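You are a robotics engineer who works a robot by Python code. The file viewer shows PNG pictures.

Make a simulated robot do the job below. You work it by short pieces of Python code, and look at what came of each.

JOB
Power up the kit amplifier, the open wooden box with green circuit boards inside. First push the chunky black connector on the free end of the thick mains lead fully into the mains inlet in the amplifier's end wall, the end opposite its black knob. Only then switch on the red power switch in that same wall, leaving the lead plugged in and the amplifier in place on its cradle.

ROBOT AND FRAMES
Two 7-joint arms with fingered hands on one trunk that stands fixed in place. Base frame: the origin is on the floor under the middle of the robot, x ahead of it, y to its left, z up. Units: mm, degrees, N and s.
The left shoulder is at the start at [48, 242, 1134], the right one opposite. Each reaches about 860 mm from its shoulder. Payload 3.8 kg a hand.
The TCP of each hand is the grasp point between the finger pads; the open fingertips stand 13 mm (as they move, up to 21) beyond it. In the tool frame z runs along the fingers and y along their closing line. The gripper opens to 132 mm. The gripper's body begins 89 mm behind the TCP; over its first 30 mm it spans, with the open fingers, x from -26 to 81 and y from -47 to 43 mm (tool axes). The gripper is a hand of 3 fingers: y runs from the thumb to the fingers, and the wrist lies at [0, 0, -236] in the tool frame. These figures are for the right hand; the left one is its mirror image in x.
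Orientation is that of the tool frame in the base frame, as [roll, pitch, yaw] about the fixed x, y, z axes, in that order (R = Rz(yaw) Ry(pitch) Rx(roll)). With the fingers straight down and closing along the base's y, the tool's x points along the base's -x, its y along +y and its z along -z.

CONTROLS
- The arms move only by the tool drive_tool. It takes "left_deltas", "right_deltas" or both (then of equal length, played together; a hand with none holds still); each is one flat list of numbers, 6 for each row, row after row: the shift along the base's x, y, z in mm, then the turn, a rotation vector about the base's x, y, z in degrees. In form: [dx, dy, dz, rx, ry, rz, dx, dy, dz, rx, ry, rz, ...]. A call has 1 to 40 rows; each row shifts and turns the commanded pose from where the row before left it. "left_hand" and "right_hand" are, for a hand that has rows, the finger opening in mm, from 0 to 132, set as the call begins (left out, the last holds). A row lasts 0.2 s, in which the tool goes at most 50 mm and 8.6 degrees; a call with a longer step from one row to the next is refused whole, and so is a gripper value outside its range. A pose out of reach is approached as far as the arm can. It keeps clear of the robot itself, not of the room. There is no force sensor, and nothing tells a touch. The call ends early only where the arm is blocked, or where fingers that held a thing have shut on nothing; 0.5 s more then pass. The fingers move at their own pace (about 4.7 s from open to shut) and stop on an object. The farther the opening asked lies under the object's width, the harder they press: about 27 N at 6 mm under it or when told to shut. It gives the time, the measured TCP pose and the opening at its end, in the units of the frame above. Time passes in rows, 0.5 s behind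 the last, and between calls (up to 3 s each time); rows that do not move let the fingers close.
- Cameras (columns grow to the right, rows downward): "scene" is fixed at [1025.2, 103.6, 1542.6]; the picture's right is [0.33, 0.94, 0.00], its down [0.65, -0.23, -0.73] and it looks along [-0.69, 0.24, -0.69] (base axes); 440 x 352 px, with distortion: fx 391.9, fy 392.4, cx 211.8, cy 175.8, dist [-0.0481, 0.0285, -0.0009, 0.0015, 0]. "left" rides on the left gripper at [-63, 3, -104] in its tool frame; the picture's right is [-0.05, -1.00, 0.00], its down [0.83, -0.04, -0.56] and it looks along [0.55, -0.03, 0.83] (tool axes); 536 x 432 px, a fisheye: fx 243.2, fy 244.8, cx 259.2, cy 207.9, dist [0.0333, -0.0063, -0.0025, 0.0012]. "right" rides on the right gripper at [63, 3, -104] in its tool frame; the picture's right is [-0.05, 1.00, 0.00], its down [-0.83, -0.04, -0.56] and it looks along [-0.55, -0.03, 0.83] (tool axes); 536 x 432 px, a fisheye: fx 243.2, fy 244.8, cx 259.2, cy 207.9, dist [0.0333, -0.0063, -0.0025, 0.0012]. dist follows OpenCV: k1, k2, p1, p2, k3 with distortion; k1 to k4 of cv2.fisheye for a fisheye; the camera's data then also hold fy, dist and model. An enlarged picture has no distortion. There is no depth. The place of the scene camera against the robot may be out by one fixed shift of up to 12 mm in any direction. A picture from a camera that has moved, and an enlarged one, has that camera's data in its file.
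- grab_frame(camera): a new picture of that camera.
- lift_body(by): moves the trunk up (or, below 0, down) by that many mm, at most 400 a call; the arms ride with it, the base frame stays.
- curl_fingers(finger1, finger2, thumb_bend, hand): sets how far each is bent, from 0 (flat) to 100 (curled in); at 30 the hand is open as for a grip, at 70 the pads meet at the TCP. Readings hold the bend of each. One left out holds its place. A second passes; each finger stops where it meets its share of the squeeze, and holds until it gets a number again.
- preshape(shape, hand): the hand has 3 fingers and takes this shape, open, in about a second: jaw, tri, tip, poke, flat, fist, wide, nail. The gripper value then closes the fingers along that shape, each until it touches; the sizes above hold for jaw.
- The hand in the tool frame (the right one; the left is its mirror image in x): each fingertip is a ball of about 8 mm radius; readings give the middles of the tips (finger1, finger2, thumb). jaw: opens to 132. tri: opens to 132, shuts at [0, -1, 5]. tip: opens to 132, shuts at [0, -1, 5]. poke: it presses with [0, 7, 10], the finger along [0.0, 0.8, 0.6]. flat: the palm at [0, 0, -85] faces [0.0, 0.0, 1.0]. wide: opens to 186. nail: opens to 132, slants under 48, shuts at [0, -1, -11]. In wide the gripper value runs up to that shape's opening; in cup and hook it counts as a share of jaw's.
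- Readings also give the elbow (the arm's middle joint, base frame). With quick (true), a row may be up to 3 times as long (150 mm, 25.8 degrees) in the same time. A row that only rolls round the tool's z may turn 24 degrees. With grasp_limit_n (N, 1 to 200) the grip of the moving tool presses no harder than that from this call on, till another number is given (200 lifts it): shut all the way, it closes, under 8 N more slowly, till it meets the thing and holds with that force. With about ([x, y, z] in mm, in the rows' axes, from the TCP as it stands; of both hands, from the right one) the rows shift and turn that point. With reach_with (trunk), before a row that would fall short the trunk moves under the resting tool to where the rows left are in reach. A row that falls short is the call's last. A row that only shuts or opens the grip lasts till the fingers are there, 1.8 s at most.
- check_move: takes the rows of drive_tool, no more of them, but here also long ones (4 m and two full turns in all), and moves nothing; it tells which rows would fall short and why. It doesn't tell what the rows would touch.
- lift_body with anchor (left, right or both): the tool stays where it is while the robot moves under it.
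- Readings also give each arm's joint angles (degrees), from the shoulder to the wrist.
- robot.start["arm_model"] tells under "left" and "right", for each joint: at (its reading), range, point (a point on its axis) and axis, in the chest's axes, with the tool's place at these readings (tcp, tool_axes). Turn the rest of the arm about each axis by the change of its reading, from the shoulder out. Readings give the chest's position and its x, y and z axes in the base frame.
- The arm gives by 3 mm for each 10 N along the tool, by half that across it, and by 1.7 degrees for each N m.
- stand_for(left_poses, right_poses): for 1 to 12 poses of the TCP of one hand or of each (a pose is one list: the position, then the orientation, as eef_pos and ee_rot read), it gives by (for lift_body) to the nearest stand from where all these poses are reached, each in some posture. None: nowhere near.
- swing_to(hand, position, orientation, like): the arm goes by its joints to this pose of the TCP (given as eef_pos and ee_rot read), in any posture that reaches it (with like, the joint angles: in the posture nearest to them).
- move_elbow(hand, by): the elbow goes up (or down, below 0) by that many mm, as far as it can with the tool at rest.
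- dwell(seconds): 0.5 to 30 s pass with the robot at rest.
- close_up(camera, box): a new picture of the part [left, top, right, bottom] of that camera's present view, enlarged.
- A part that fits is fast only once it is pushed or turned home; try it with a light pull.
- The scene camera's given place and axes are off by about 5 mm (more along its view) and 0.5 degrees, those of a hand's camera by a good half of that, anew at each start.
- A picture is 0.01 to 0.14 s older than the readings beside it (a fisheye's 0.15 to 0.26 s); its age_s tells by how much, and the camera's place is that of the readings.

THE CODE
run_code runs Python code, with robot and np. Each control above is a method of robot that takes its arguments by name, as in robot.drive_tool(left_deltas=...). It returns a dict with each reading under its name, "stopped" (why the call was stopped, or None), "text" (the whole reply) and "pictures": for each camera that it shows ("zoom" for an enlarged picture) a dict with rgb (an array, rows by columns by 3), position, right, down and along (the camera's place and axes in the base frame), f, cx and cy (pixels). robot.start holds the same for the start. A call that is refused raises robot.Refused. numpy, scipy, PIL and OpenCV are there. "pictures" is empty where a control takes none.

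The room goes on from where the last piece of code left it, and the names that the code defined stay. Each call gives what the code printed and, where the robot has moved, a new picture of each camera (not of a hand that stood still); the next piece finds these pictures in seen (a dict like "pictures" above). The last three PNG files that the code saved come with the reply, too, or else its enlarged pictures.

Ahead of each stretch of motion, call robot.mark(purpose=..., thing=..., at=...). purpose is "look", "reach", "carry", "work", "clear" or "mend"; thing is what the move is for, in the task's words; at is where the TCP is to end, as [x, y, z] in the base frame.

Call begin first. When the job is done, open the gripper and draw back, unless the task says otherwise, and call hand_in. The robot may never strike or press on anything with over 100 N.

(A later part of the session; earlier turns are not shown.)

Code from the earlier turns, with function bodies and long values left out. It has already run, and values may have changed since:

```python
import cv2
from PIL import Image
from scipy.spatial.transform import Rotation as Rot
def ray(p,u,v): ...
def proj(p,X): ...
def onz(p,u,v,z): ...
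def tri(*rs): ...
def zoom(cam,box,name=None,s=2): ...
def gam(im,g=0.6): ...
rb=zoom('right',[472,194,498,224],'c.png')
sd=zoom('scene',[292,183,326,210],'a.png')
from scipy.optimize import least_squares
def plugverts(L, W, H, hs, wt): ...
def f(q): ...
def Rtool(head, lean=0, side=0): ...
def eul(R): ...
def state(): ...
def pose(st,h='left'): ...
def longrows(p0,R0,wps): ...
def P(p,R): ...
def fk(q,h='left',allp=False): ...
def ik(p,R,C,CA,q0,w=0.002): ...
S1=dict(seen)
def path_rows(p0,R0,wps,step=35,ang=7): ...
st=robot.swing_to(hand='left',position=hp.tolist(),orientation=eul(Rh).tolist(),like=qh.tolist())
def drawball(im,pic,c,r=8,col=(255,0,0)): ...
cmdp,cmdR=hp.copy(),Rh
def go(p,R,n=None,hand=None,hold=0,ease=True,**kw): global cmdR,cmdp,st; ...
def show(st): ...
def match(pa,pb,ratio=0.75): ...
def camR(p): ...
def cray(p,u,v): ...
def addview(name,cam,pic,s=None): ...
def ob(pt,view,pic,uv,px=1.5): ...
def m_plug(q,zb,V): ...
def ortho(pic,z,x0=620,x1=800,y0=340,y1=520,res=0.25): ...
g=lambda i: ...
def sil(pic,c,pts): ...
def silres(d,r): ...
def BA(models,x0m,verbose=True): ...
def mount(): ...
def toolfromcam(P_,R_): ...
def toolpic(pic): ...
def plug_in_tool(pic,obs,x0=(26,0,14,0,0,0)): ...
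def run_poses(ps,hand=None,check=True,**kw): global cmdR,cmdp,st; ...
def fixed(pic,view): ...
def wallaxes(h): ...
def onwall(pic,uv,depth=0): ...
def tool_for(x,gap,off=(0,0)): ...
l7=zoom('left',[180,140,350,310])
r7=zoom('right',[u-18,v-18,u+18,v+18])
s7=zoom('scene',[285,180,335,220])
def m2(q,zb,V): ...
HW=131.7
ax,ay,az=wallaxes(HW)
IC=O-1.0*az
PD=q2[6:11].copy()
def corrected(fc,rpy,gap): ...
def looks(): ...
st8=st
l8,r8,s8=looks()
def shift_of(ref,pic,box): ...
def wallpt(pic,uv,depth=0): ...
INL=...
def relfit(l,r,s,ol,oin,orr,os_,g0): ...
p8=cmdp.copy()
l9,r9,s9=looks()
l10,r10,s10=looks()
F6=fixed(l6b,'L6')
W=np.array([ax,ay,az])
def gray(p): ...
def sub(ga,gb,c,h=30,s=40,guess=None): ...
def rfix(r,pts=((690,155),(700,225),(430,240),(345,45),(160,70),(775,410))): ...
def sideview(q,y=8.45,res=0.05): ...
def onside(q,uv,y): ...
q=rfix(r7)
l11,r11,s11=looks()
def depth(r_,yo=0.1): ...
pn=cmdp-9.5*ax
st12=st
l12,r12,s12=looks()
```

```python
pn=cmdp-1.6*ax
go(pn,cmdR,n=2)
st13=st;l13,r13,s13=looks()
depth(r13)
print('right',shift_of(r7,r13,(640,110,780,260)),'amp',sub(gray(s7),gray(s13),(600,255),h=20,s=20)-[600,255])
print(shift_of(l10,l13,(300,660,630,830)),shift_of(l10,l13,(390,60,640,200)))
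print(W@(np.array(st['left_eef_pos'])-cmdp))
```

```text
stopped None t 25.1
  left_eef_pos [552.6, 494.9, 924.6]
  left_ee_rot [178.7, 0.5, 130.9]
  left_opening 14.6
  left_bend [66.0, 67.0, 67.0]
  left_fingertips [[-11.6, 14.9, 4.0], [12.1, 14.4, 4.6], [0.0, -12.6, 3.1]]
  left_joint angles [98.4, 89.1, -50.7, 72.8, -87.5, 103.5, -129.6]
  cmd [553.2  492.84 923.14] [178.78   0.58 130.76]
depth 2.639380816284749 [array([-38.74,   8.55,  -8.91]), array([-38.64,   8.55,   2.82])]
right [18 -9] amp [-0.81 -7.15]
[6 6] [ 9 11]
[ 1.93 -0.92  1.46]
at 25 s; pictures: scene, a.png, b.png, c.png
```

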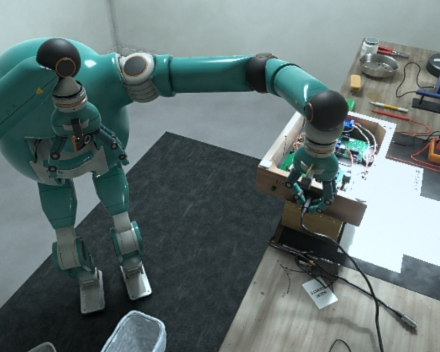

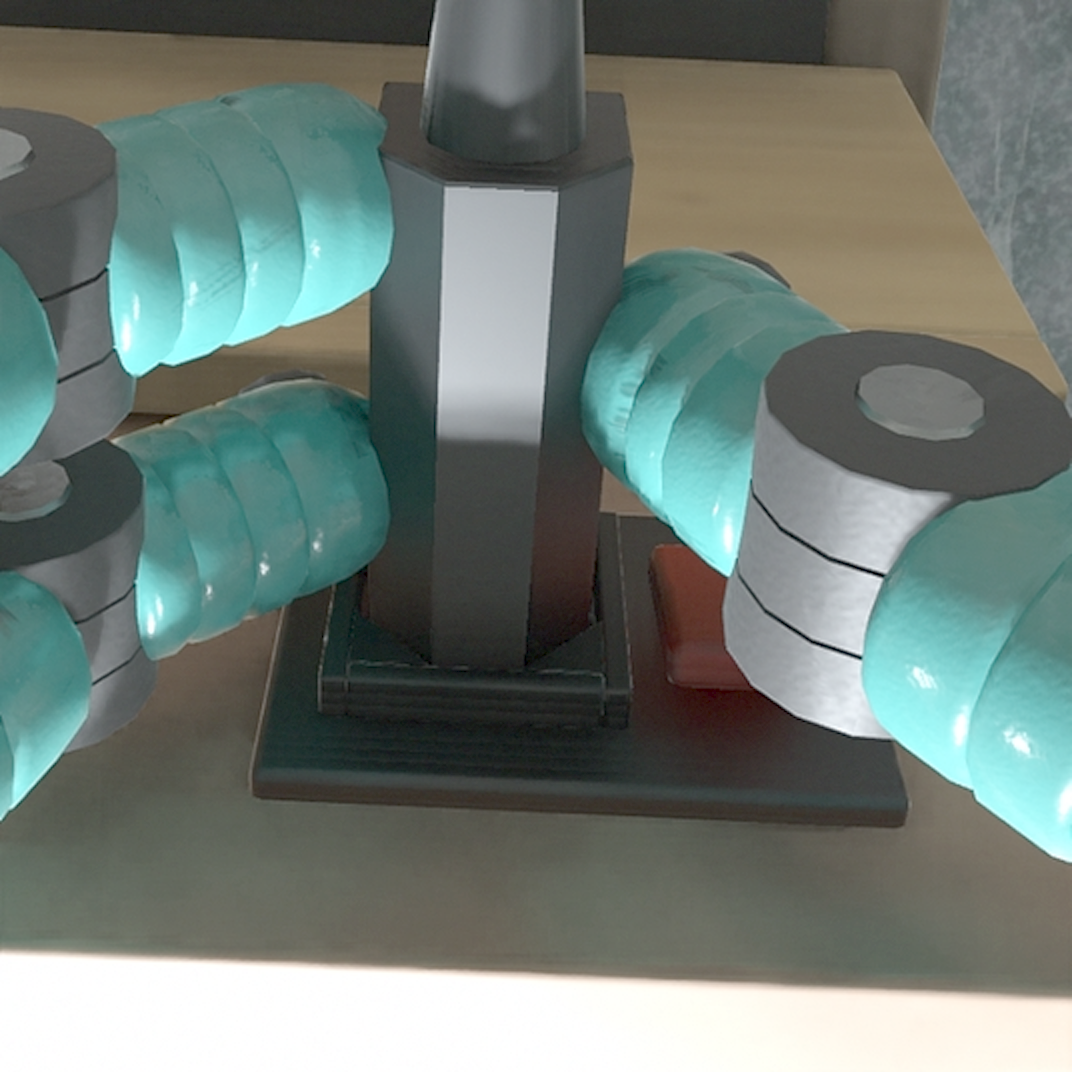

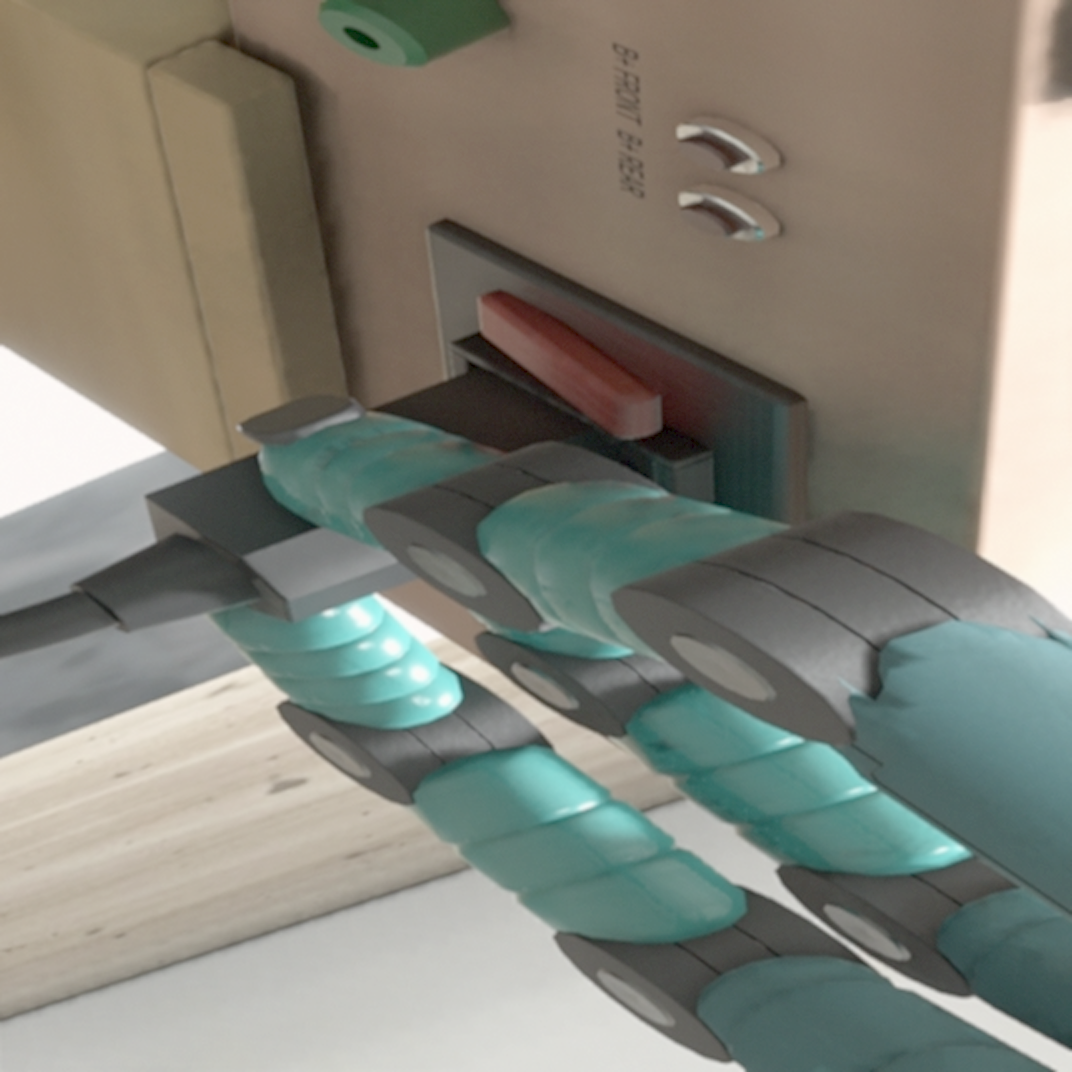

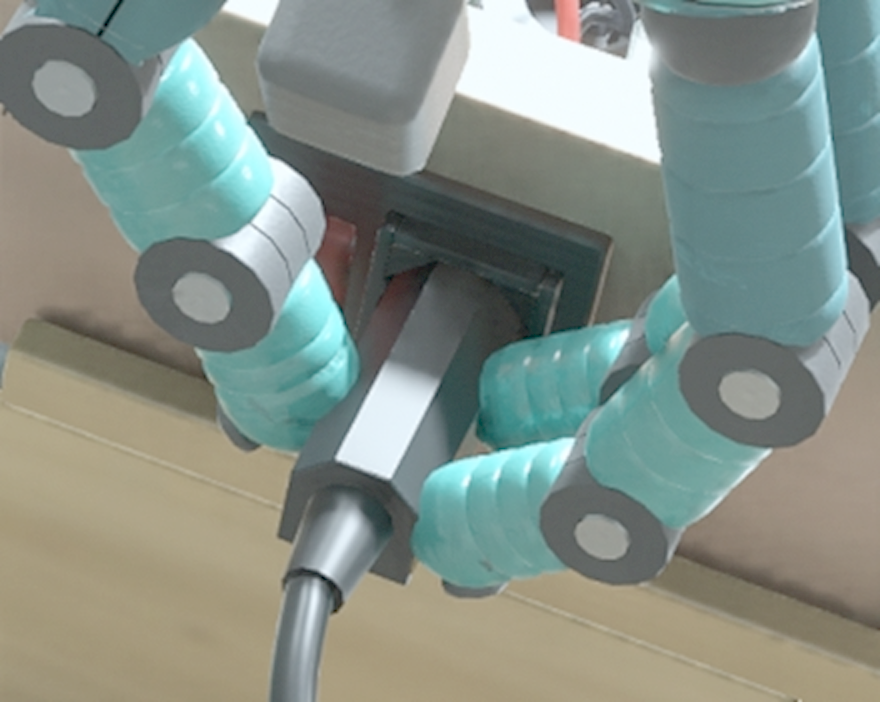

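```python
FL7=fixed(l7,'L7');FS=fixed(sd,'S');FR0=fixed(rb,'R0')
for n,rs in [('BR',[(F6,(830,459)),(FL7,(633,644)),(FS,(312,411))]),('BL',[(F6,(899,535)),(FL7,(729,647)),(FS,(199,373)),(FR0,(286,426))]),('TL',[(F6,(745,708)),(FL7,(758,742)),(FS,(213,266)),(FR0,(440,556))]),('TR',[(F6,(655,622)),(FL7,(646,738)),(FS,(334,306)),(FR0,(460,620))])]:
    X,e=tri(*[ray(p,*uv) for p,uv in rs]);print(n,W@(X-IC),e)
# slide of the amplifier from the scene picture
FS7=fixed(s7,'S');X0=IC+3.7*ax-18*ay+16*az
J=np.array([proj(FS7,X0+a)[0]-proj(FS7,X0)[0] for a in (ax,ay)]).T
sl=np.linalg.solve(J,[-0.85,-7.2]);print('slide',sl)
IC2=IC+sl[0]*ax+sl[1]*ay
Rs=Rtool(HW-12,30,0)
th=np.array([0,-36,5.5])
def tcp_for_thumb(w,th=th,R=Rs): return IC2+np.array(w)@W-R.apply(th)
pa=tcp_for_thumb([-20,20.3,6]);pb=tcp_for_thumb([-5,20.3,6]);print(pa,pb,W@(pa-cmdp))
for t in ([12,35,6.5],[-12,35,6.5]): print(W@(pb+Rs.apply(t)-IC2),W@(pa+Rs.apply(t)-IC2))
print(robot.check_move(left_deltas=longrows(cmdp,cmdR,[(pa,Rs),(pb,Rs)]))['text'])
```

```text
BR [ 1.57 14.86 -9.33] [0.2, 0.2, 0.2]
BL [ 1.36 24.92 -9.3 ] [0.2, 0.2, 0.1, 0.1]
TL [-2.18 24.93  7.77] [0.3, 0.3, 0.4, 0.2]
TR [-1.77 14.4   7.4 ] [0.2, 0.4, 0.2, 0.2]
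slide [1.17 0.48]
[569.61 498.51 929.07] [559.64 509.71 929.07] [ -6.69 -16.03   5.93]
[ -9.11 -51.41  11.13] [-24.11 -51.41  11.13]
[-29.44 -47.09  -0.87] [-44.44 -47.09  -0.87]
every row is in reach
left fingertips at the last pose, as now bent (base frame): [[577.0, 510.0, 920.0], [566.0, 528.0, 932.0], [547.0, 505.0, 927.0]]
at 25 s; pictures: scene
```

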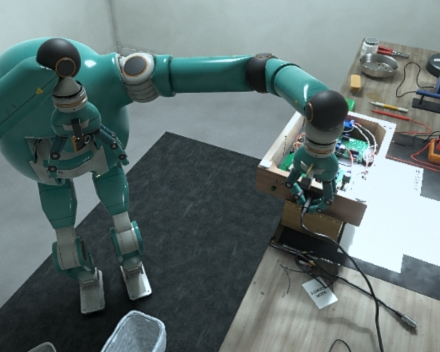

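```python
Rs=Rtool(HW-15,30,0);th=np.array([0,-29.5,4.8])
pa=tcp_for_thumb([-18,21.5,6.5],th,Rs)
robot.mark(purpose='clear',thing='black connector of the mains lead',at=(cmdp+1.0*ax).tolist())
go(cmdp+1.0*ax,cmdR,n=2,hand=40)
robot.mark(purpose='reach',thing='red power switch',at=pa.tolist())
go(pa,Rs,n=8)
st14=st
l14=zoom('left',[230,110,390,270]);Image.fromarray(gam(l14['rgb'],.55)).save('a.png')
u,v=proj(S1['right'],[548.6,502.2,918.8])[0];RB=[u-18,v-18,u+18,v+18]
r14=zoom('right',RB);Image.fromarray(gam(r14['rgb'],.55)).save('b.png')
s14=zoom('scene',[285,180,335,220]);Image.fromarray(gam(s14['rgb'],.5)).save('c.png')
p,R=pose(st);print((R.apply(st['left_fingertips'])+p-IC2)@W.T)
```

```text
stopped None t 26.5
  left_eef_pos [553.0, 493.3, 921.8]
  left_ee_rot [178.6, 0.6, 130.9]
  left_opening 40.7
  left_bend [58.0, 58.0, 58.0]
  left_fingertips [[-12.0, 27.3, 5.7], [11.7, 26.6, 5.2], [0.1, -28.8, 3.6]]
  left_joint angles [98.2, 89.2, -50.7, 73.0, -87.4, 103.2, -129.5]
  cmd [552.53 493.59 923.14] [178.78   0.58 130.76]
stopped None t 28.5
  left_eef_pos [563.5, 495.8, 930.1]
  left_ee_rot [-179.7, -30.0, 116.6]
  left_opening 40.8
  left_bend [58.0, 58.0, 58.0]
  left_fingertips [[-12.0, 27.3, 5.7], [11.7, 26.6, 5.2], [0.1, -28.8, 3.6]]
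  left_joint angles [119.4, 75.9, -81.4, 66.7, -101.8, 114.3, -141.2]
  cmd [562.19 494.87 928.96] [180.  -30.  116.7]
[[-42.45 -32.36   0.73]
 [-22.69 -36.97  13.02]
 [-18.87  19.38   8.86]]
at 28 s; pictures: scene, left, a.png, b.png, c.png
```

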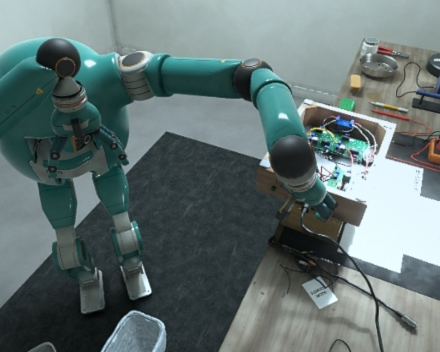

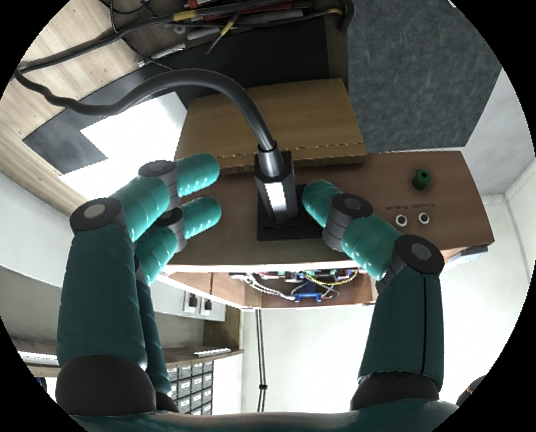

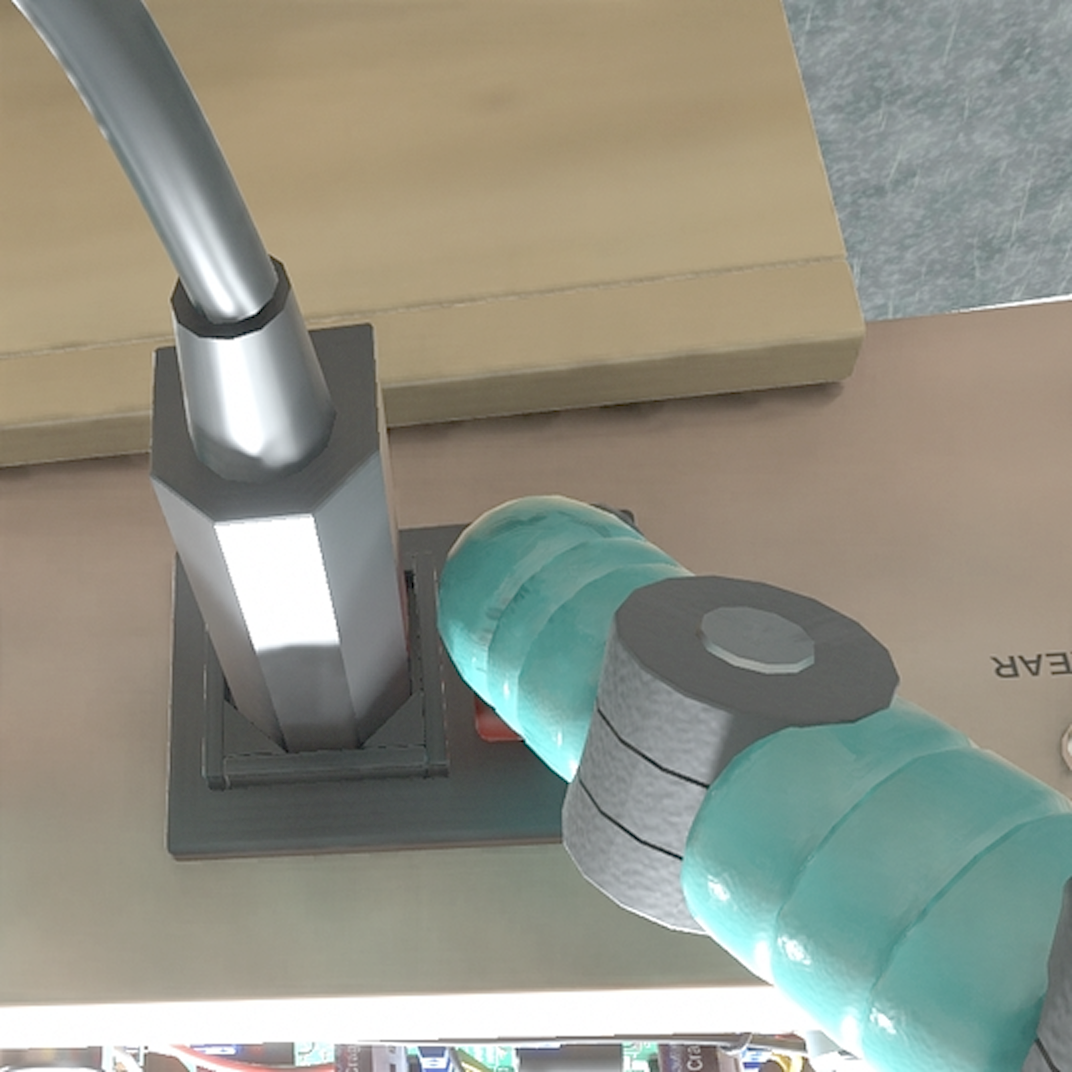

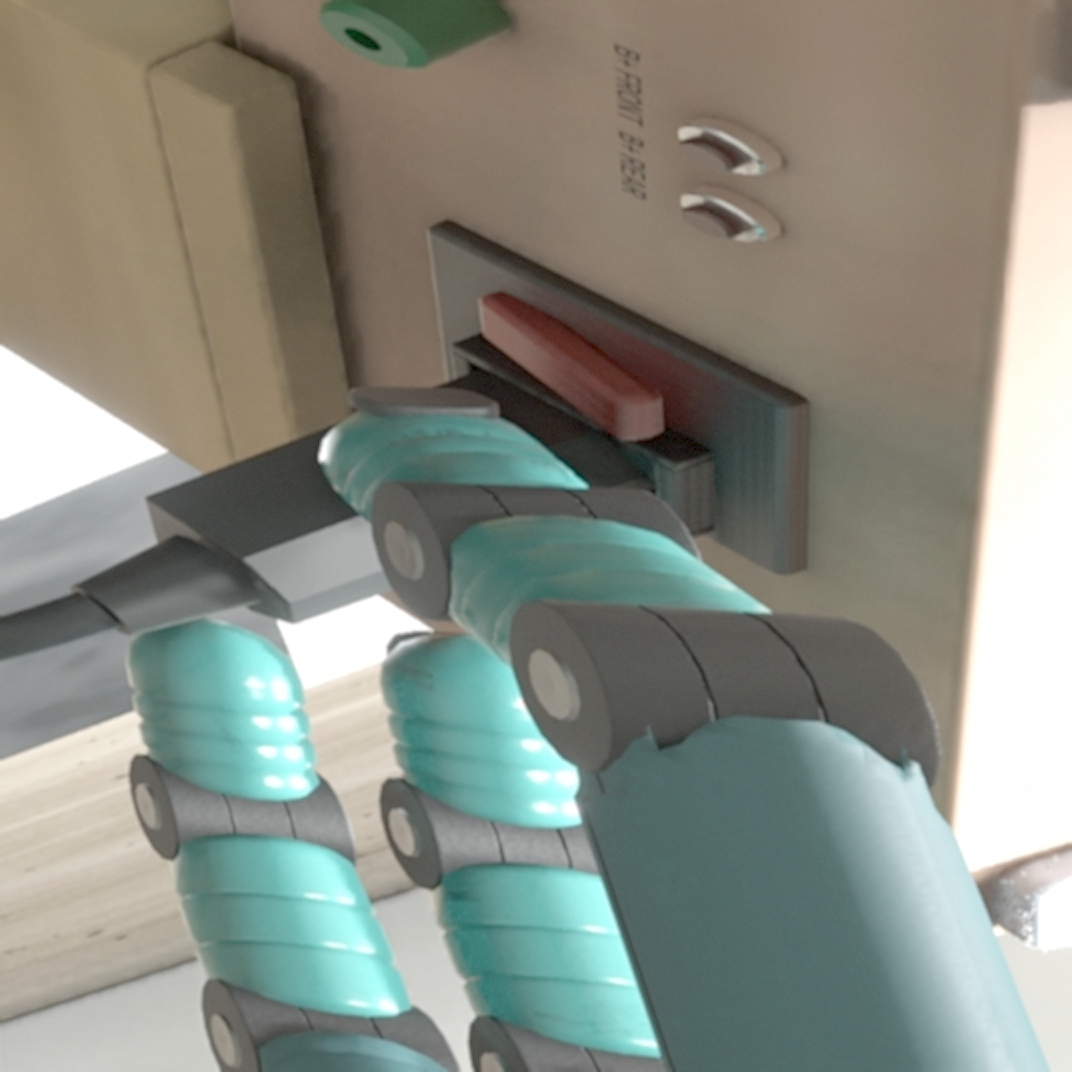

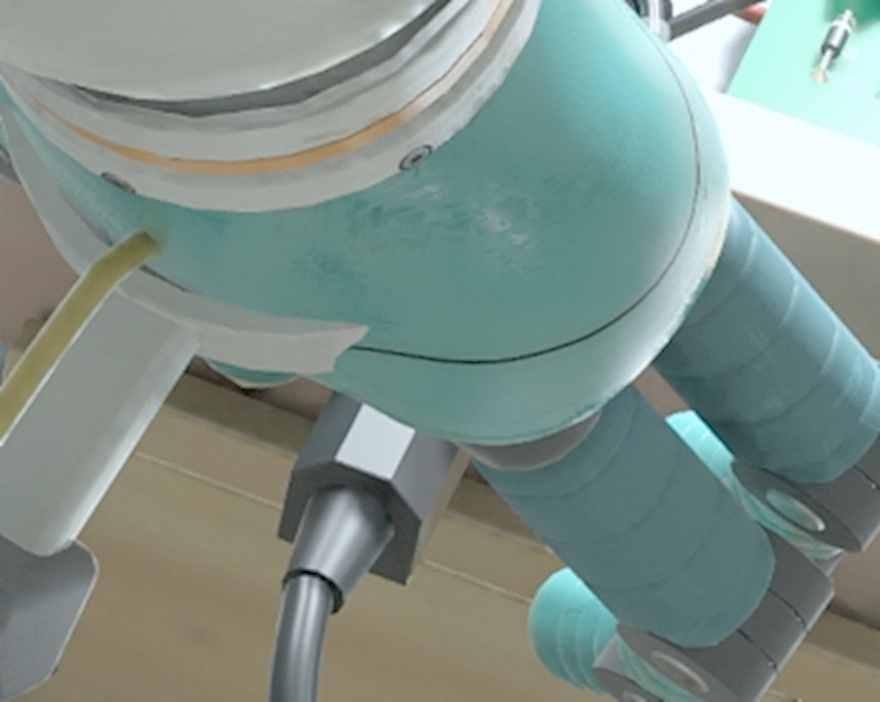

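```python
depth(r14)
V=plugverts(*PD)-[0,0,PD[2]/2]
pts3=[INL[k]-IC+IC2 for k in ('chR1','chR2','chL1','chL2')]+[IC2+(V[i]+[2.75,0.1,-0.4])@W for i in (6,7,8,9,10,11)]
uv=[(224,699),(288,752),(419,690),(358,748),(371,323),(380,449),(313,515),(215,521),(149,474),(155,349)]
mt,mr=mount();p,R=pose(st14)
def campic(pic,x):
    Rt=Rot.from_rotvec(x[3:],degrees=True)*R;q=dict(pic);q['position']=p+x[:3]+Rt.apply(mt);q['right'],q['down'],q['along']=(Rt*mr).as_matrix().T;return q,Rt
r_=least_squares(lambda x:np.r_[(proj(campic(l14,x)[0],pts3)-uv).ravel()/2,x[:3]/1.0,x[3:]/0.2],np.zeros(6));print(r_.x,np.abs(r_.fun).max())
q,Rt=campic(l14,r_.x);thw=p+r_.x[:3]+Rt.apply([0,-28.8,4.3]);print('thumb',W@(thw-IC2))
rs=[ray(q,*a) for a in [(555,495),(510,500),(470,525),(445,565),(438,610),(450,650)]]
r2=least_squares(lambda c:np.r_[[(np.linalg.norm(np.cross(c-o,d))-8.3)/0.2 for o,d in rs],(c-thw)/1.0],thw);print('thumb by outline',W@(r2.x-IC2));thv=r2.x
q14=rfix(r14);im=gam(r14['rgb'],.55).copy();drawball(im,q14,thv-IC2+IC,8.3);Image.fromarray(im).save('a.png')
```

```text
depth 2.5662899886654387 [array([-38.83,   8.55,  -8.79]), array([-38.7 ,   8.55,   2.93])]
[-0.2  -0.44 -2.59 -0.27 -0.29  0.34] 2.594572925685647
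thumb [-19.    19.8    5.52]
thumb by outline [-19.37  20.18   5.47]
at 28 s; pictures: a.png
```

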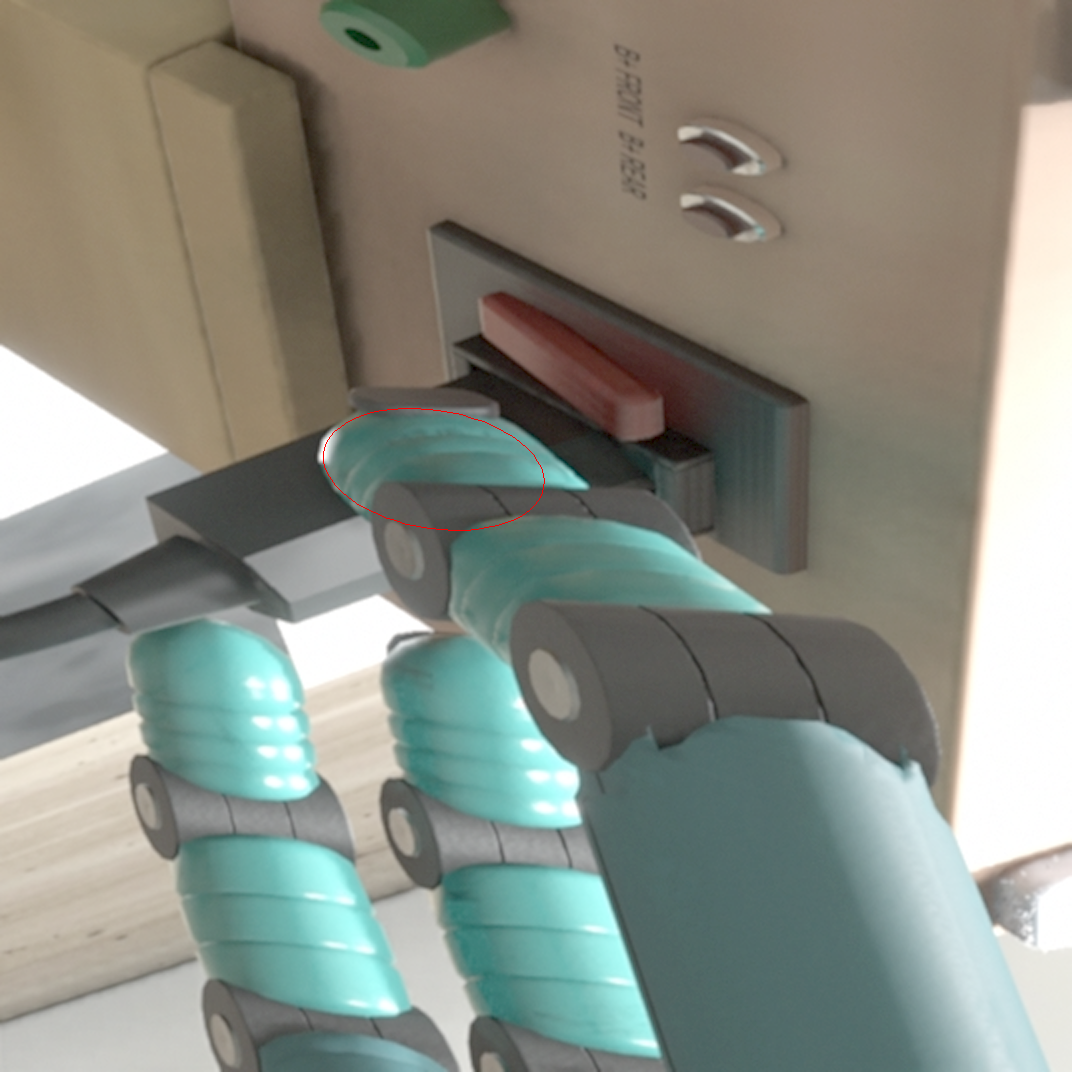

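```python
pa=cmdp.copy()
pn=cmdp+14.5*ax+0.4*ay-0.3*az
c=robot.check_move(left_deltas=longrows(cmdp,cmdR,[(pn,cmdR)]))['text'];print(c)
robot.mark(purpose='work',thing='red power switch',at=pn.tolist())
go(pn,cmdR,n=7)
st15=st
l15=zoom('left',[230,110,390,270]);Image.fromarray(gam(l15['rgb'],.55)).save('a.png')
r15=zoom('right',RB);Image.fromarray(gam(r15['rgb'],.55)).save('b.png')
p,R=pose(st);print((R.apply(st['left_fingertips'])+p-IC2)@W.T)
```

```text
every row is in reach
left fingertips at the last pose, as now bent (base frame): [[581.0, 511.0, 918.0], [571.0, 529.0, 930.0], [526.0, 495.0, 925.0]]
stopped None t 30.0
  left_eef_pos [555.5, 499.6, 928.4]
  left_ee_rot [-180.0, -29.6, 116.7]
  left_opening 40.3
  left_bend [58.0, 58.0, 58.0]
  left_fingertips [[-12.0, 27.3, 5.7], [11.7, 26.6, 5.2], [0.1, -27.7, 4.6]]
  left_joint angles [124.2, 78.1, -89.8, 68.9, -97.2, 111.0, -140.2]
  cmd [552.24 505.43 928.66] [180.  -30.  116.7]
[[-34.39 -28.93  -0.79]
 [-14.55 -33.52  11.35]
 [-10.52  21.61   6.14]]
at 30 s; pictures: scene, left, a.png, b.png
```

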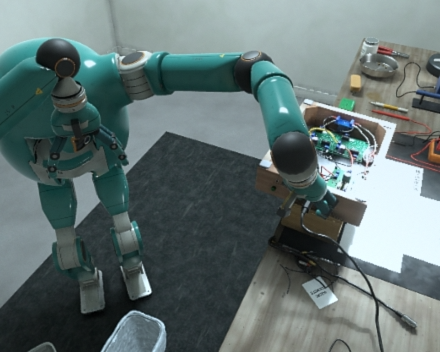

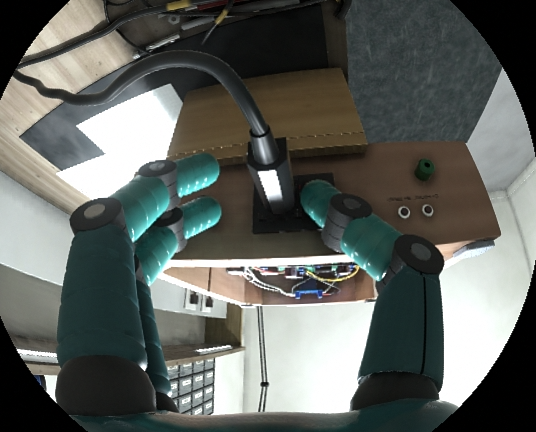

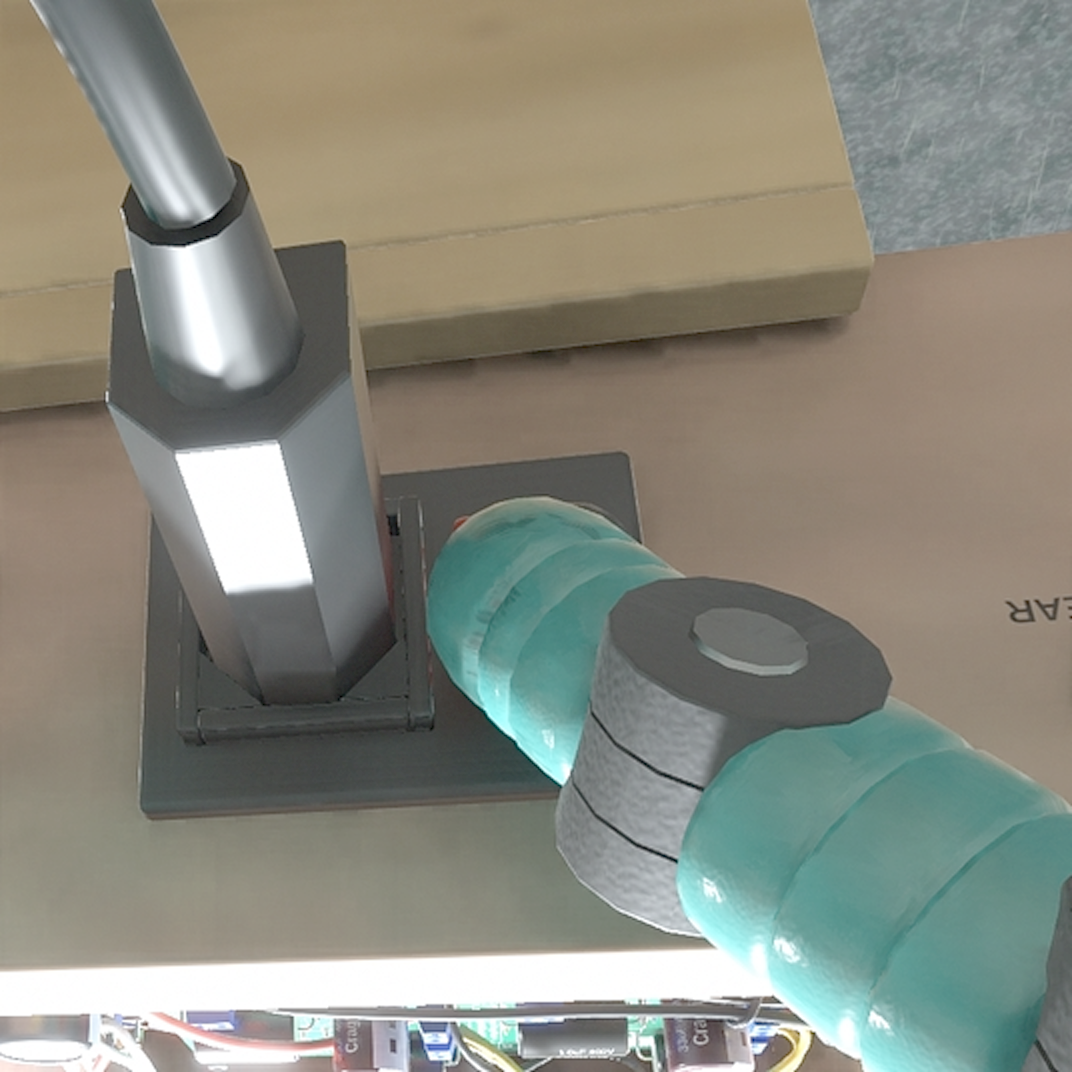

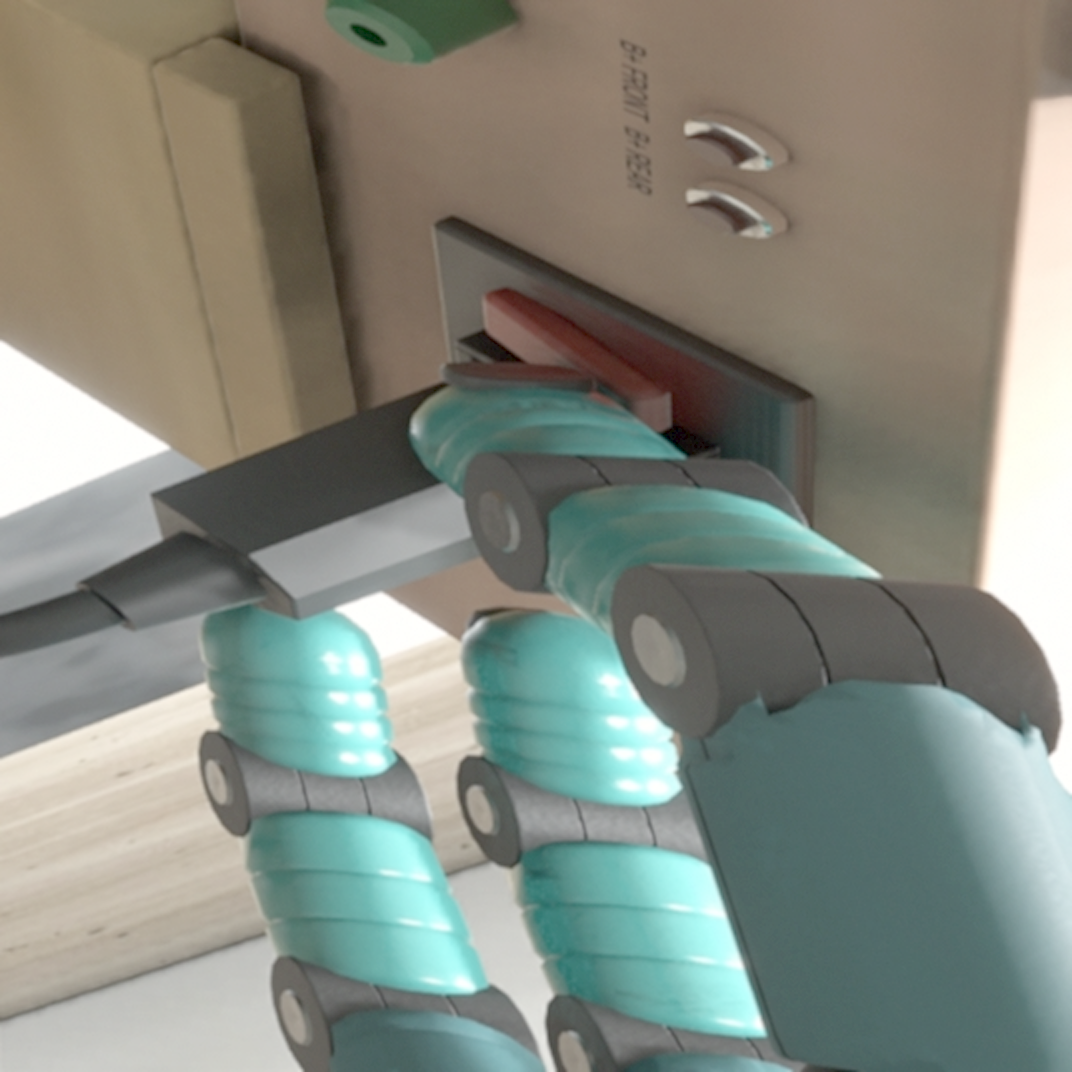

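```python
u,v=proj(S1['right'],IC+20*ay-3*ax+3*az)[0]
r15z=zoom('right',[u-8,v-8,u+8,v+8]);Image.fromarray(gam(r15z['rgb'],.5)).save('a.png')
uv=[(199,652),(266,704),(397,641),(335,699),(343,240),(351,376),(277,441),(175,450),(106,402),(116,271)]
p,R=pose(st15)
r_=least_squares(lambda x:np.r_[(proj(campic(l15,x)[0],pts3)-uv).ravel()/2,x[:3]/1.0,x[3:]/0.2],np.zeros(6));print(r_.x,np.abs(r_.fun).max())
q,Rt=campic(l15,r_.x);thw=p+r_.x[:3]+Rt.apply([0,-28.2,4.3]);print('thumb',W@(thw-IC2));ql15=q
rs=[ray(q,*a) for a in [(545,496),(500,502),(460,527),(433,568),(427,610),(438,650)]]
r2=least_squares(lambda c:np.r_[[(np.linalg.norm(np.cross(c-o,d))-8.3)/0.2 for o,d in rs],(c-thw)/1.0],thw);print('thumb by outline',W@(r2.x-IC2))
q15=rfix(r15)
Image.fromarray(np.vstack([sideview(q_,25) for q_ in (q14,q15)])).save('b.png')
print('right',shift_of(r7,r14,(640,110,780,260)),shift_of(r7,r15,(640,110,780,260)))
s15=zoom('scene',[240,160,380,272]);Image.fromarray(gam(s15['rgb'],.6)).save('c.png')
```

```text
[1.86 0.35 0.57 0.11 0.03 0.21] 3.350080261446294
thumb [-11.69  20.57   6.92]
thumb by outline [-12.03  20.64   7.03]
right [20 -7] [ 26 -12]
at 30 s; pictures: a.png, b.png, c.png
```

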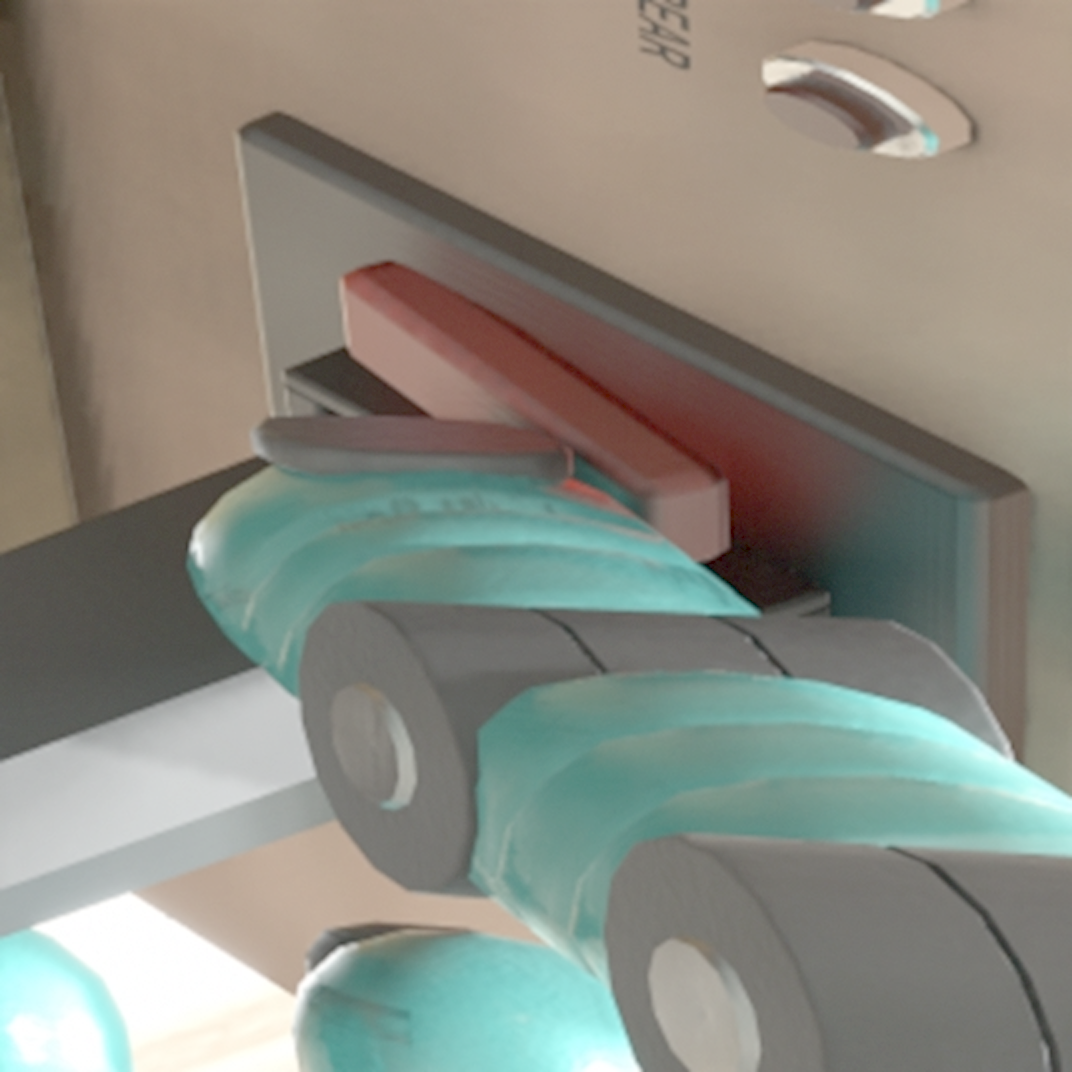

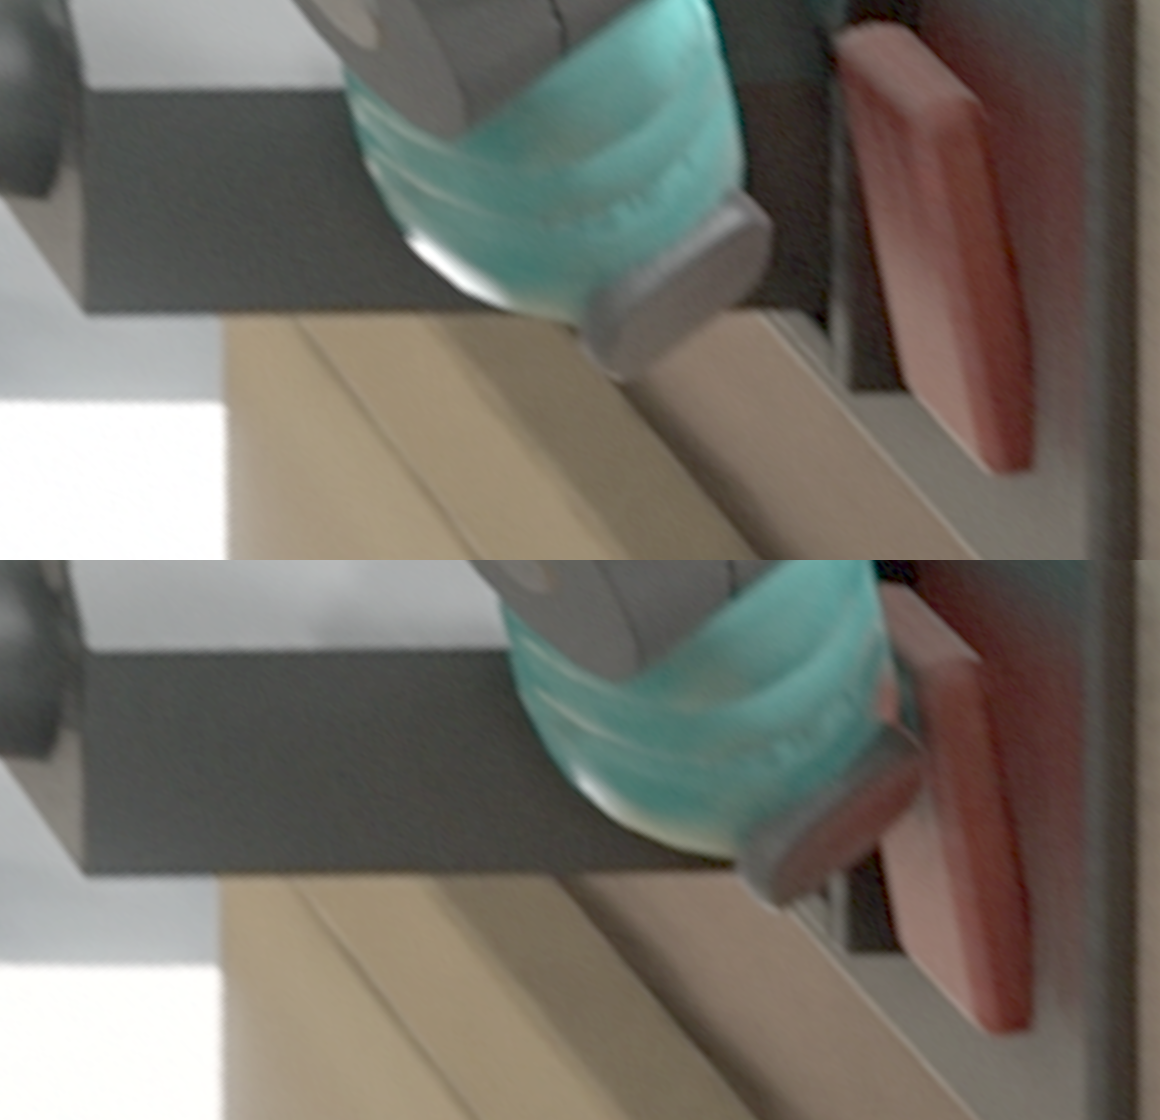

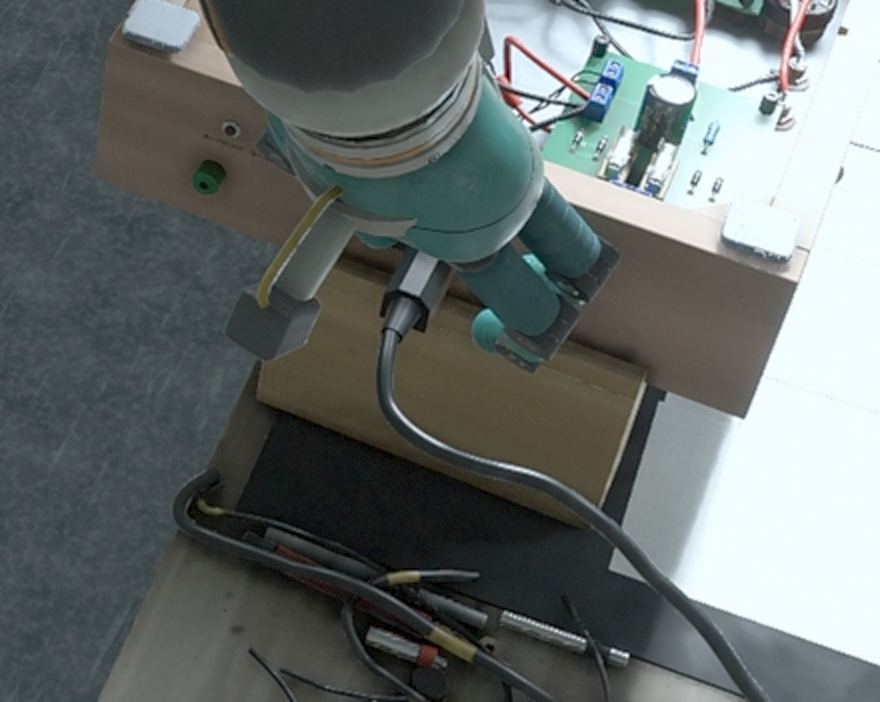

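```python
pn=cmdp-2.0*ax+4.5*az
robot.mark(purpose='work',thing='red power switch',at=pn.tolist())
go(pn,cmdR,n=5)
st16=st
l16=zoom('left',[230,110,390,270]);Image.fromarray(gam(l16['rgb'],.55)).save('a.png')
r16=zoom('right',RB);Image.fromarray(gam(r16['rgb'],.55)).save('b.png')
p,R=pose(st);print((R.apply(st['left_fingertips'])+p-IC2)@W.T)
q16=rfix(r16);depth(r16)
Image.fromarray(np.vstack([sideview(q_,25) for q_ in (q15,q16)])).save('c.png')
print('right',shift_of(r7,r16,(640,110,780,260)))
```

```text
stopped None t 31.4
  left_eef_pos [556.9, 500.2, 933.5]
  left_ee_rot [-180.0, -29.7, 116.9]
  left_opening 39.4
  left_bend [58.0, 58.0, 58.0]
  left_fingertips [[-12.0, 27.3, 5.7], [11.7, 26.6, 5.2], [0.1, -29.3, 4.1]]
  left_joint angles [127.0, 78.0, -93.6, 68.5, -95.6, 110.2, -140.5]
  cmd [553.57 503.93 933.16] [180.  -30.  116.7]
[[-34.77 -30.43   4.3 ]
 [-14.93 -34.95  16.47]
 [-10.92  21.81  11.68]]
Traceback (most recent call last):
  File "code44", line 9, in <module>
    q16=rfix(r16);depth(r16)
  File "code35", line 11, in rfix
    A=np.array([ray(F,*c)[1] for c in pts]);B=np.array([cray(r,*sub(ga,gb,c)) for c in pts])
                                                                ~~~^^^^^^^^^
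  File "code35", line 8, in sub
    return np.array([x0+i+h+q(*m[j,i-1:i+2]),y0+j+h+q(*m[j-1:j+2,i])])
                            ~^^^^^^^^^^^^^^^
TypeError: sub.<locals>.<lambda>() missing 1 required positional argument: 'c_'
at 31 s; pictures: scene, left, a.png, b.png
```

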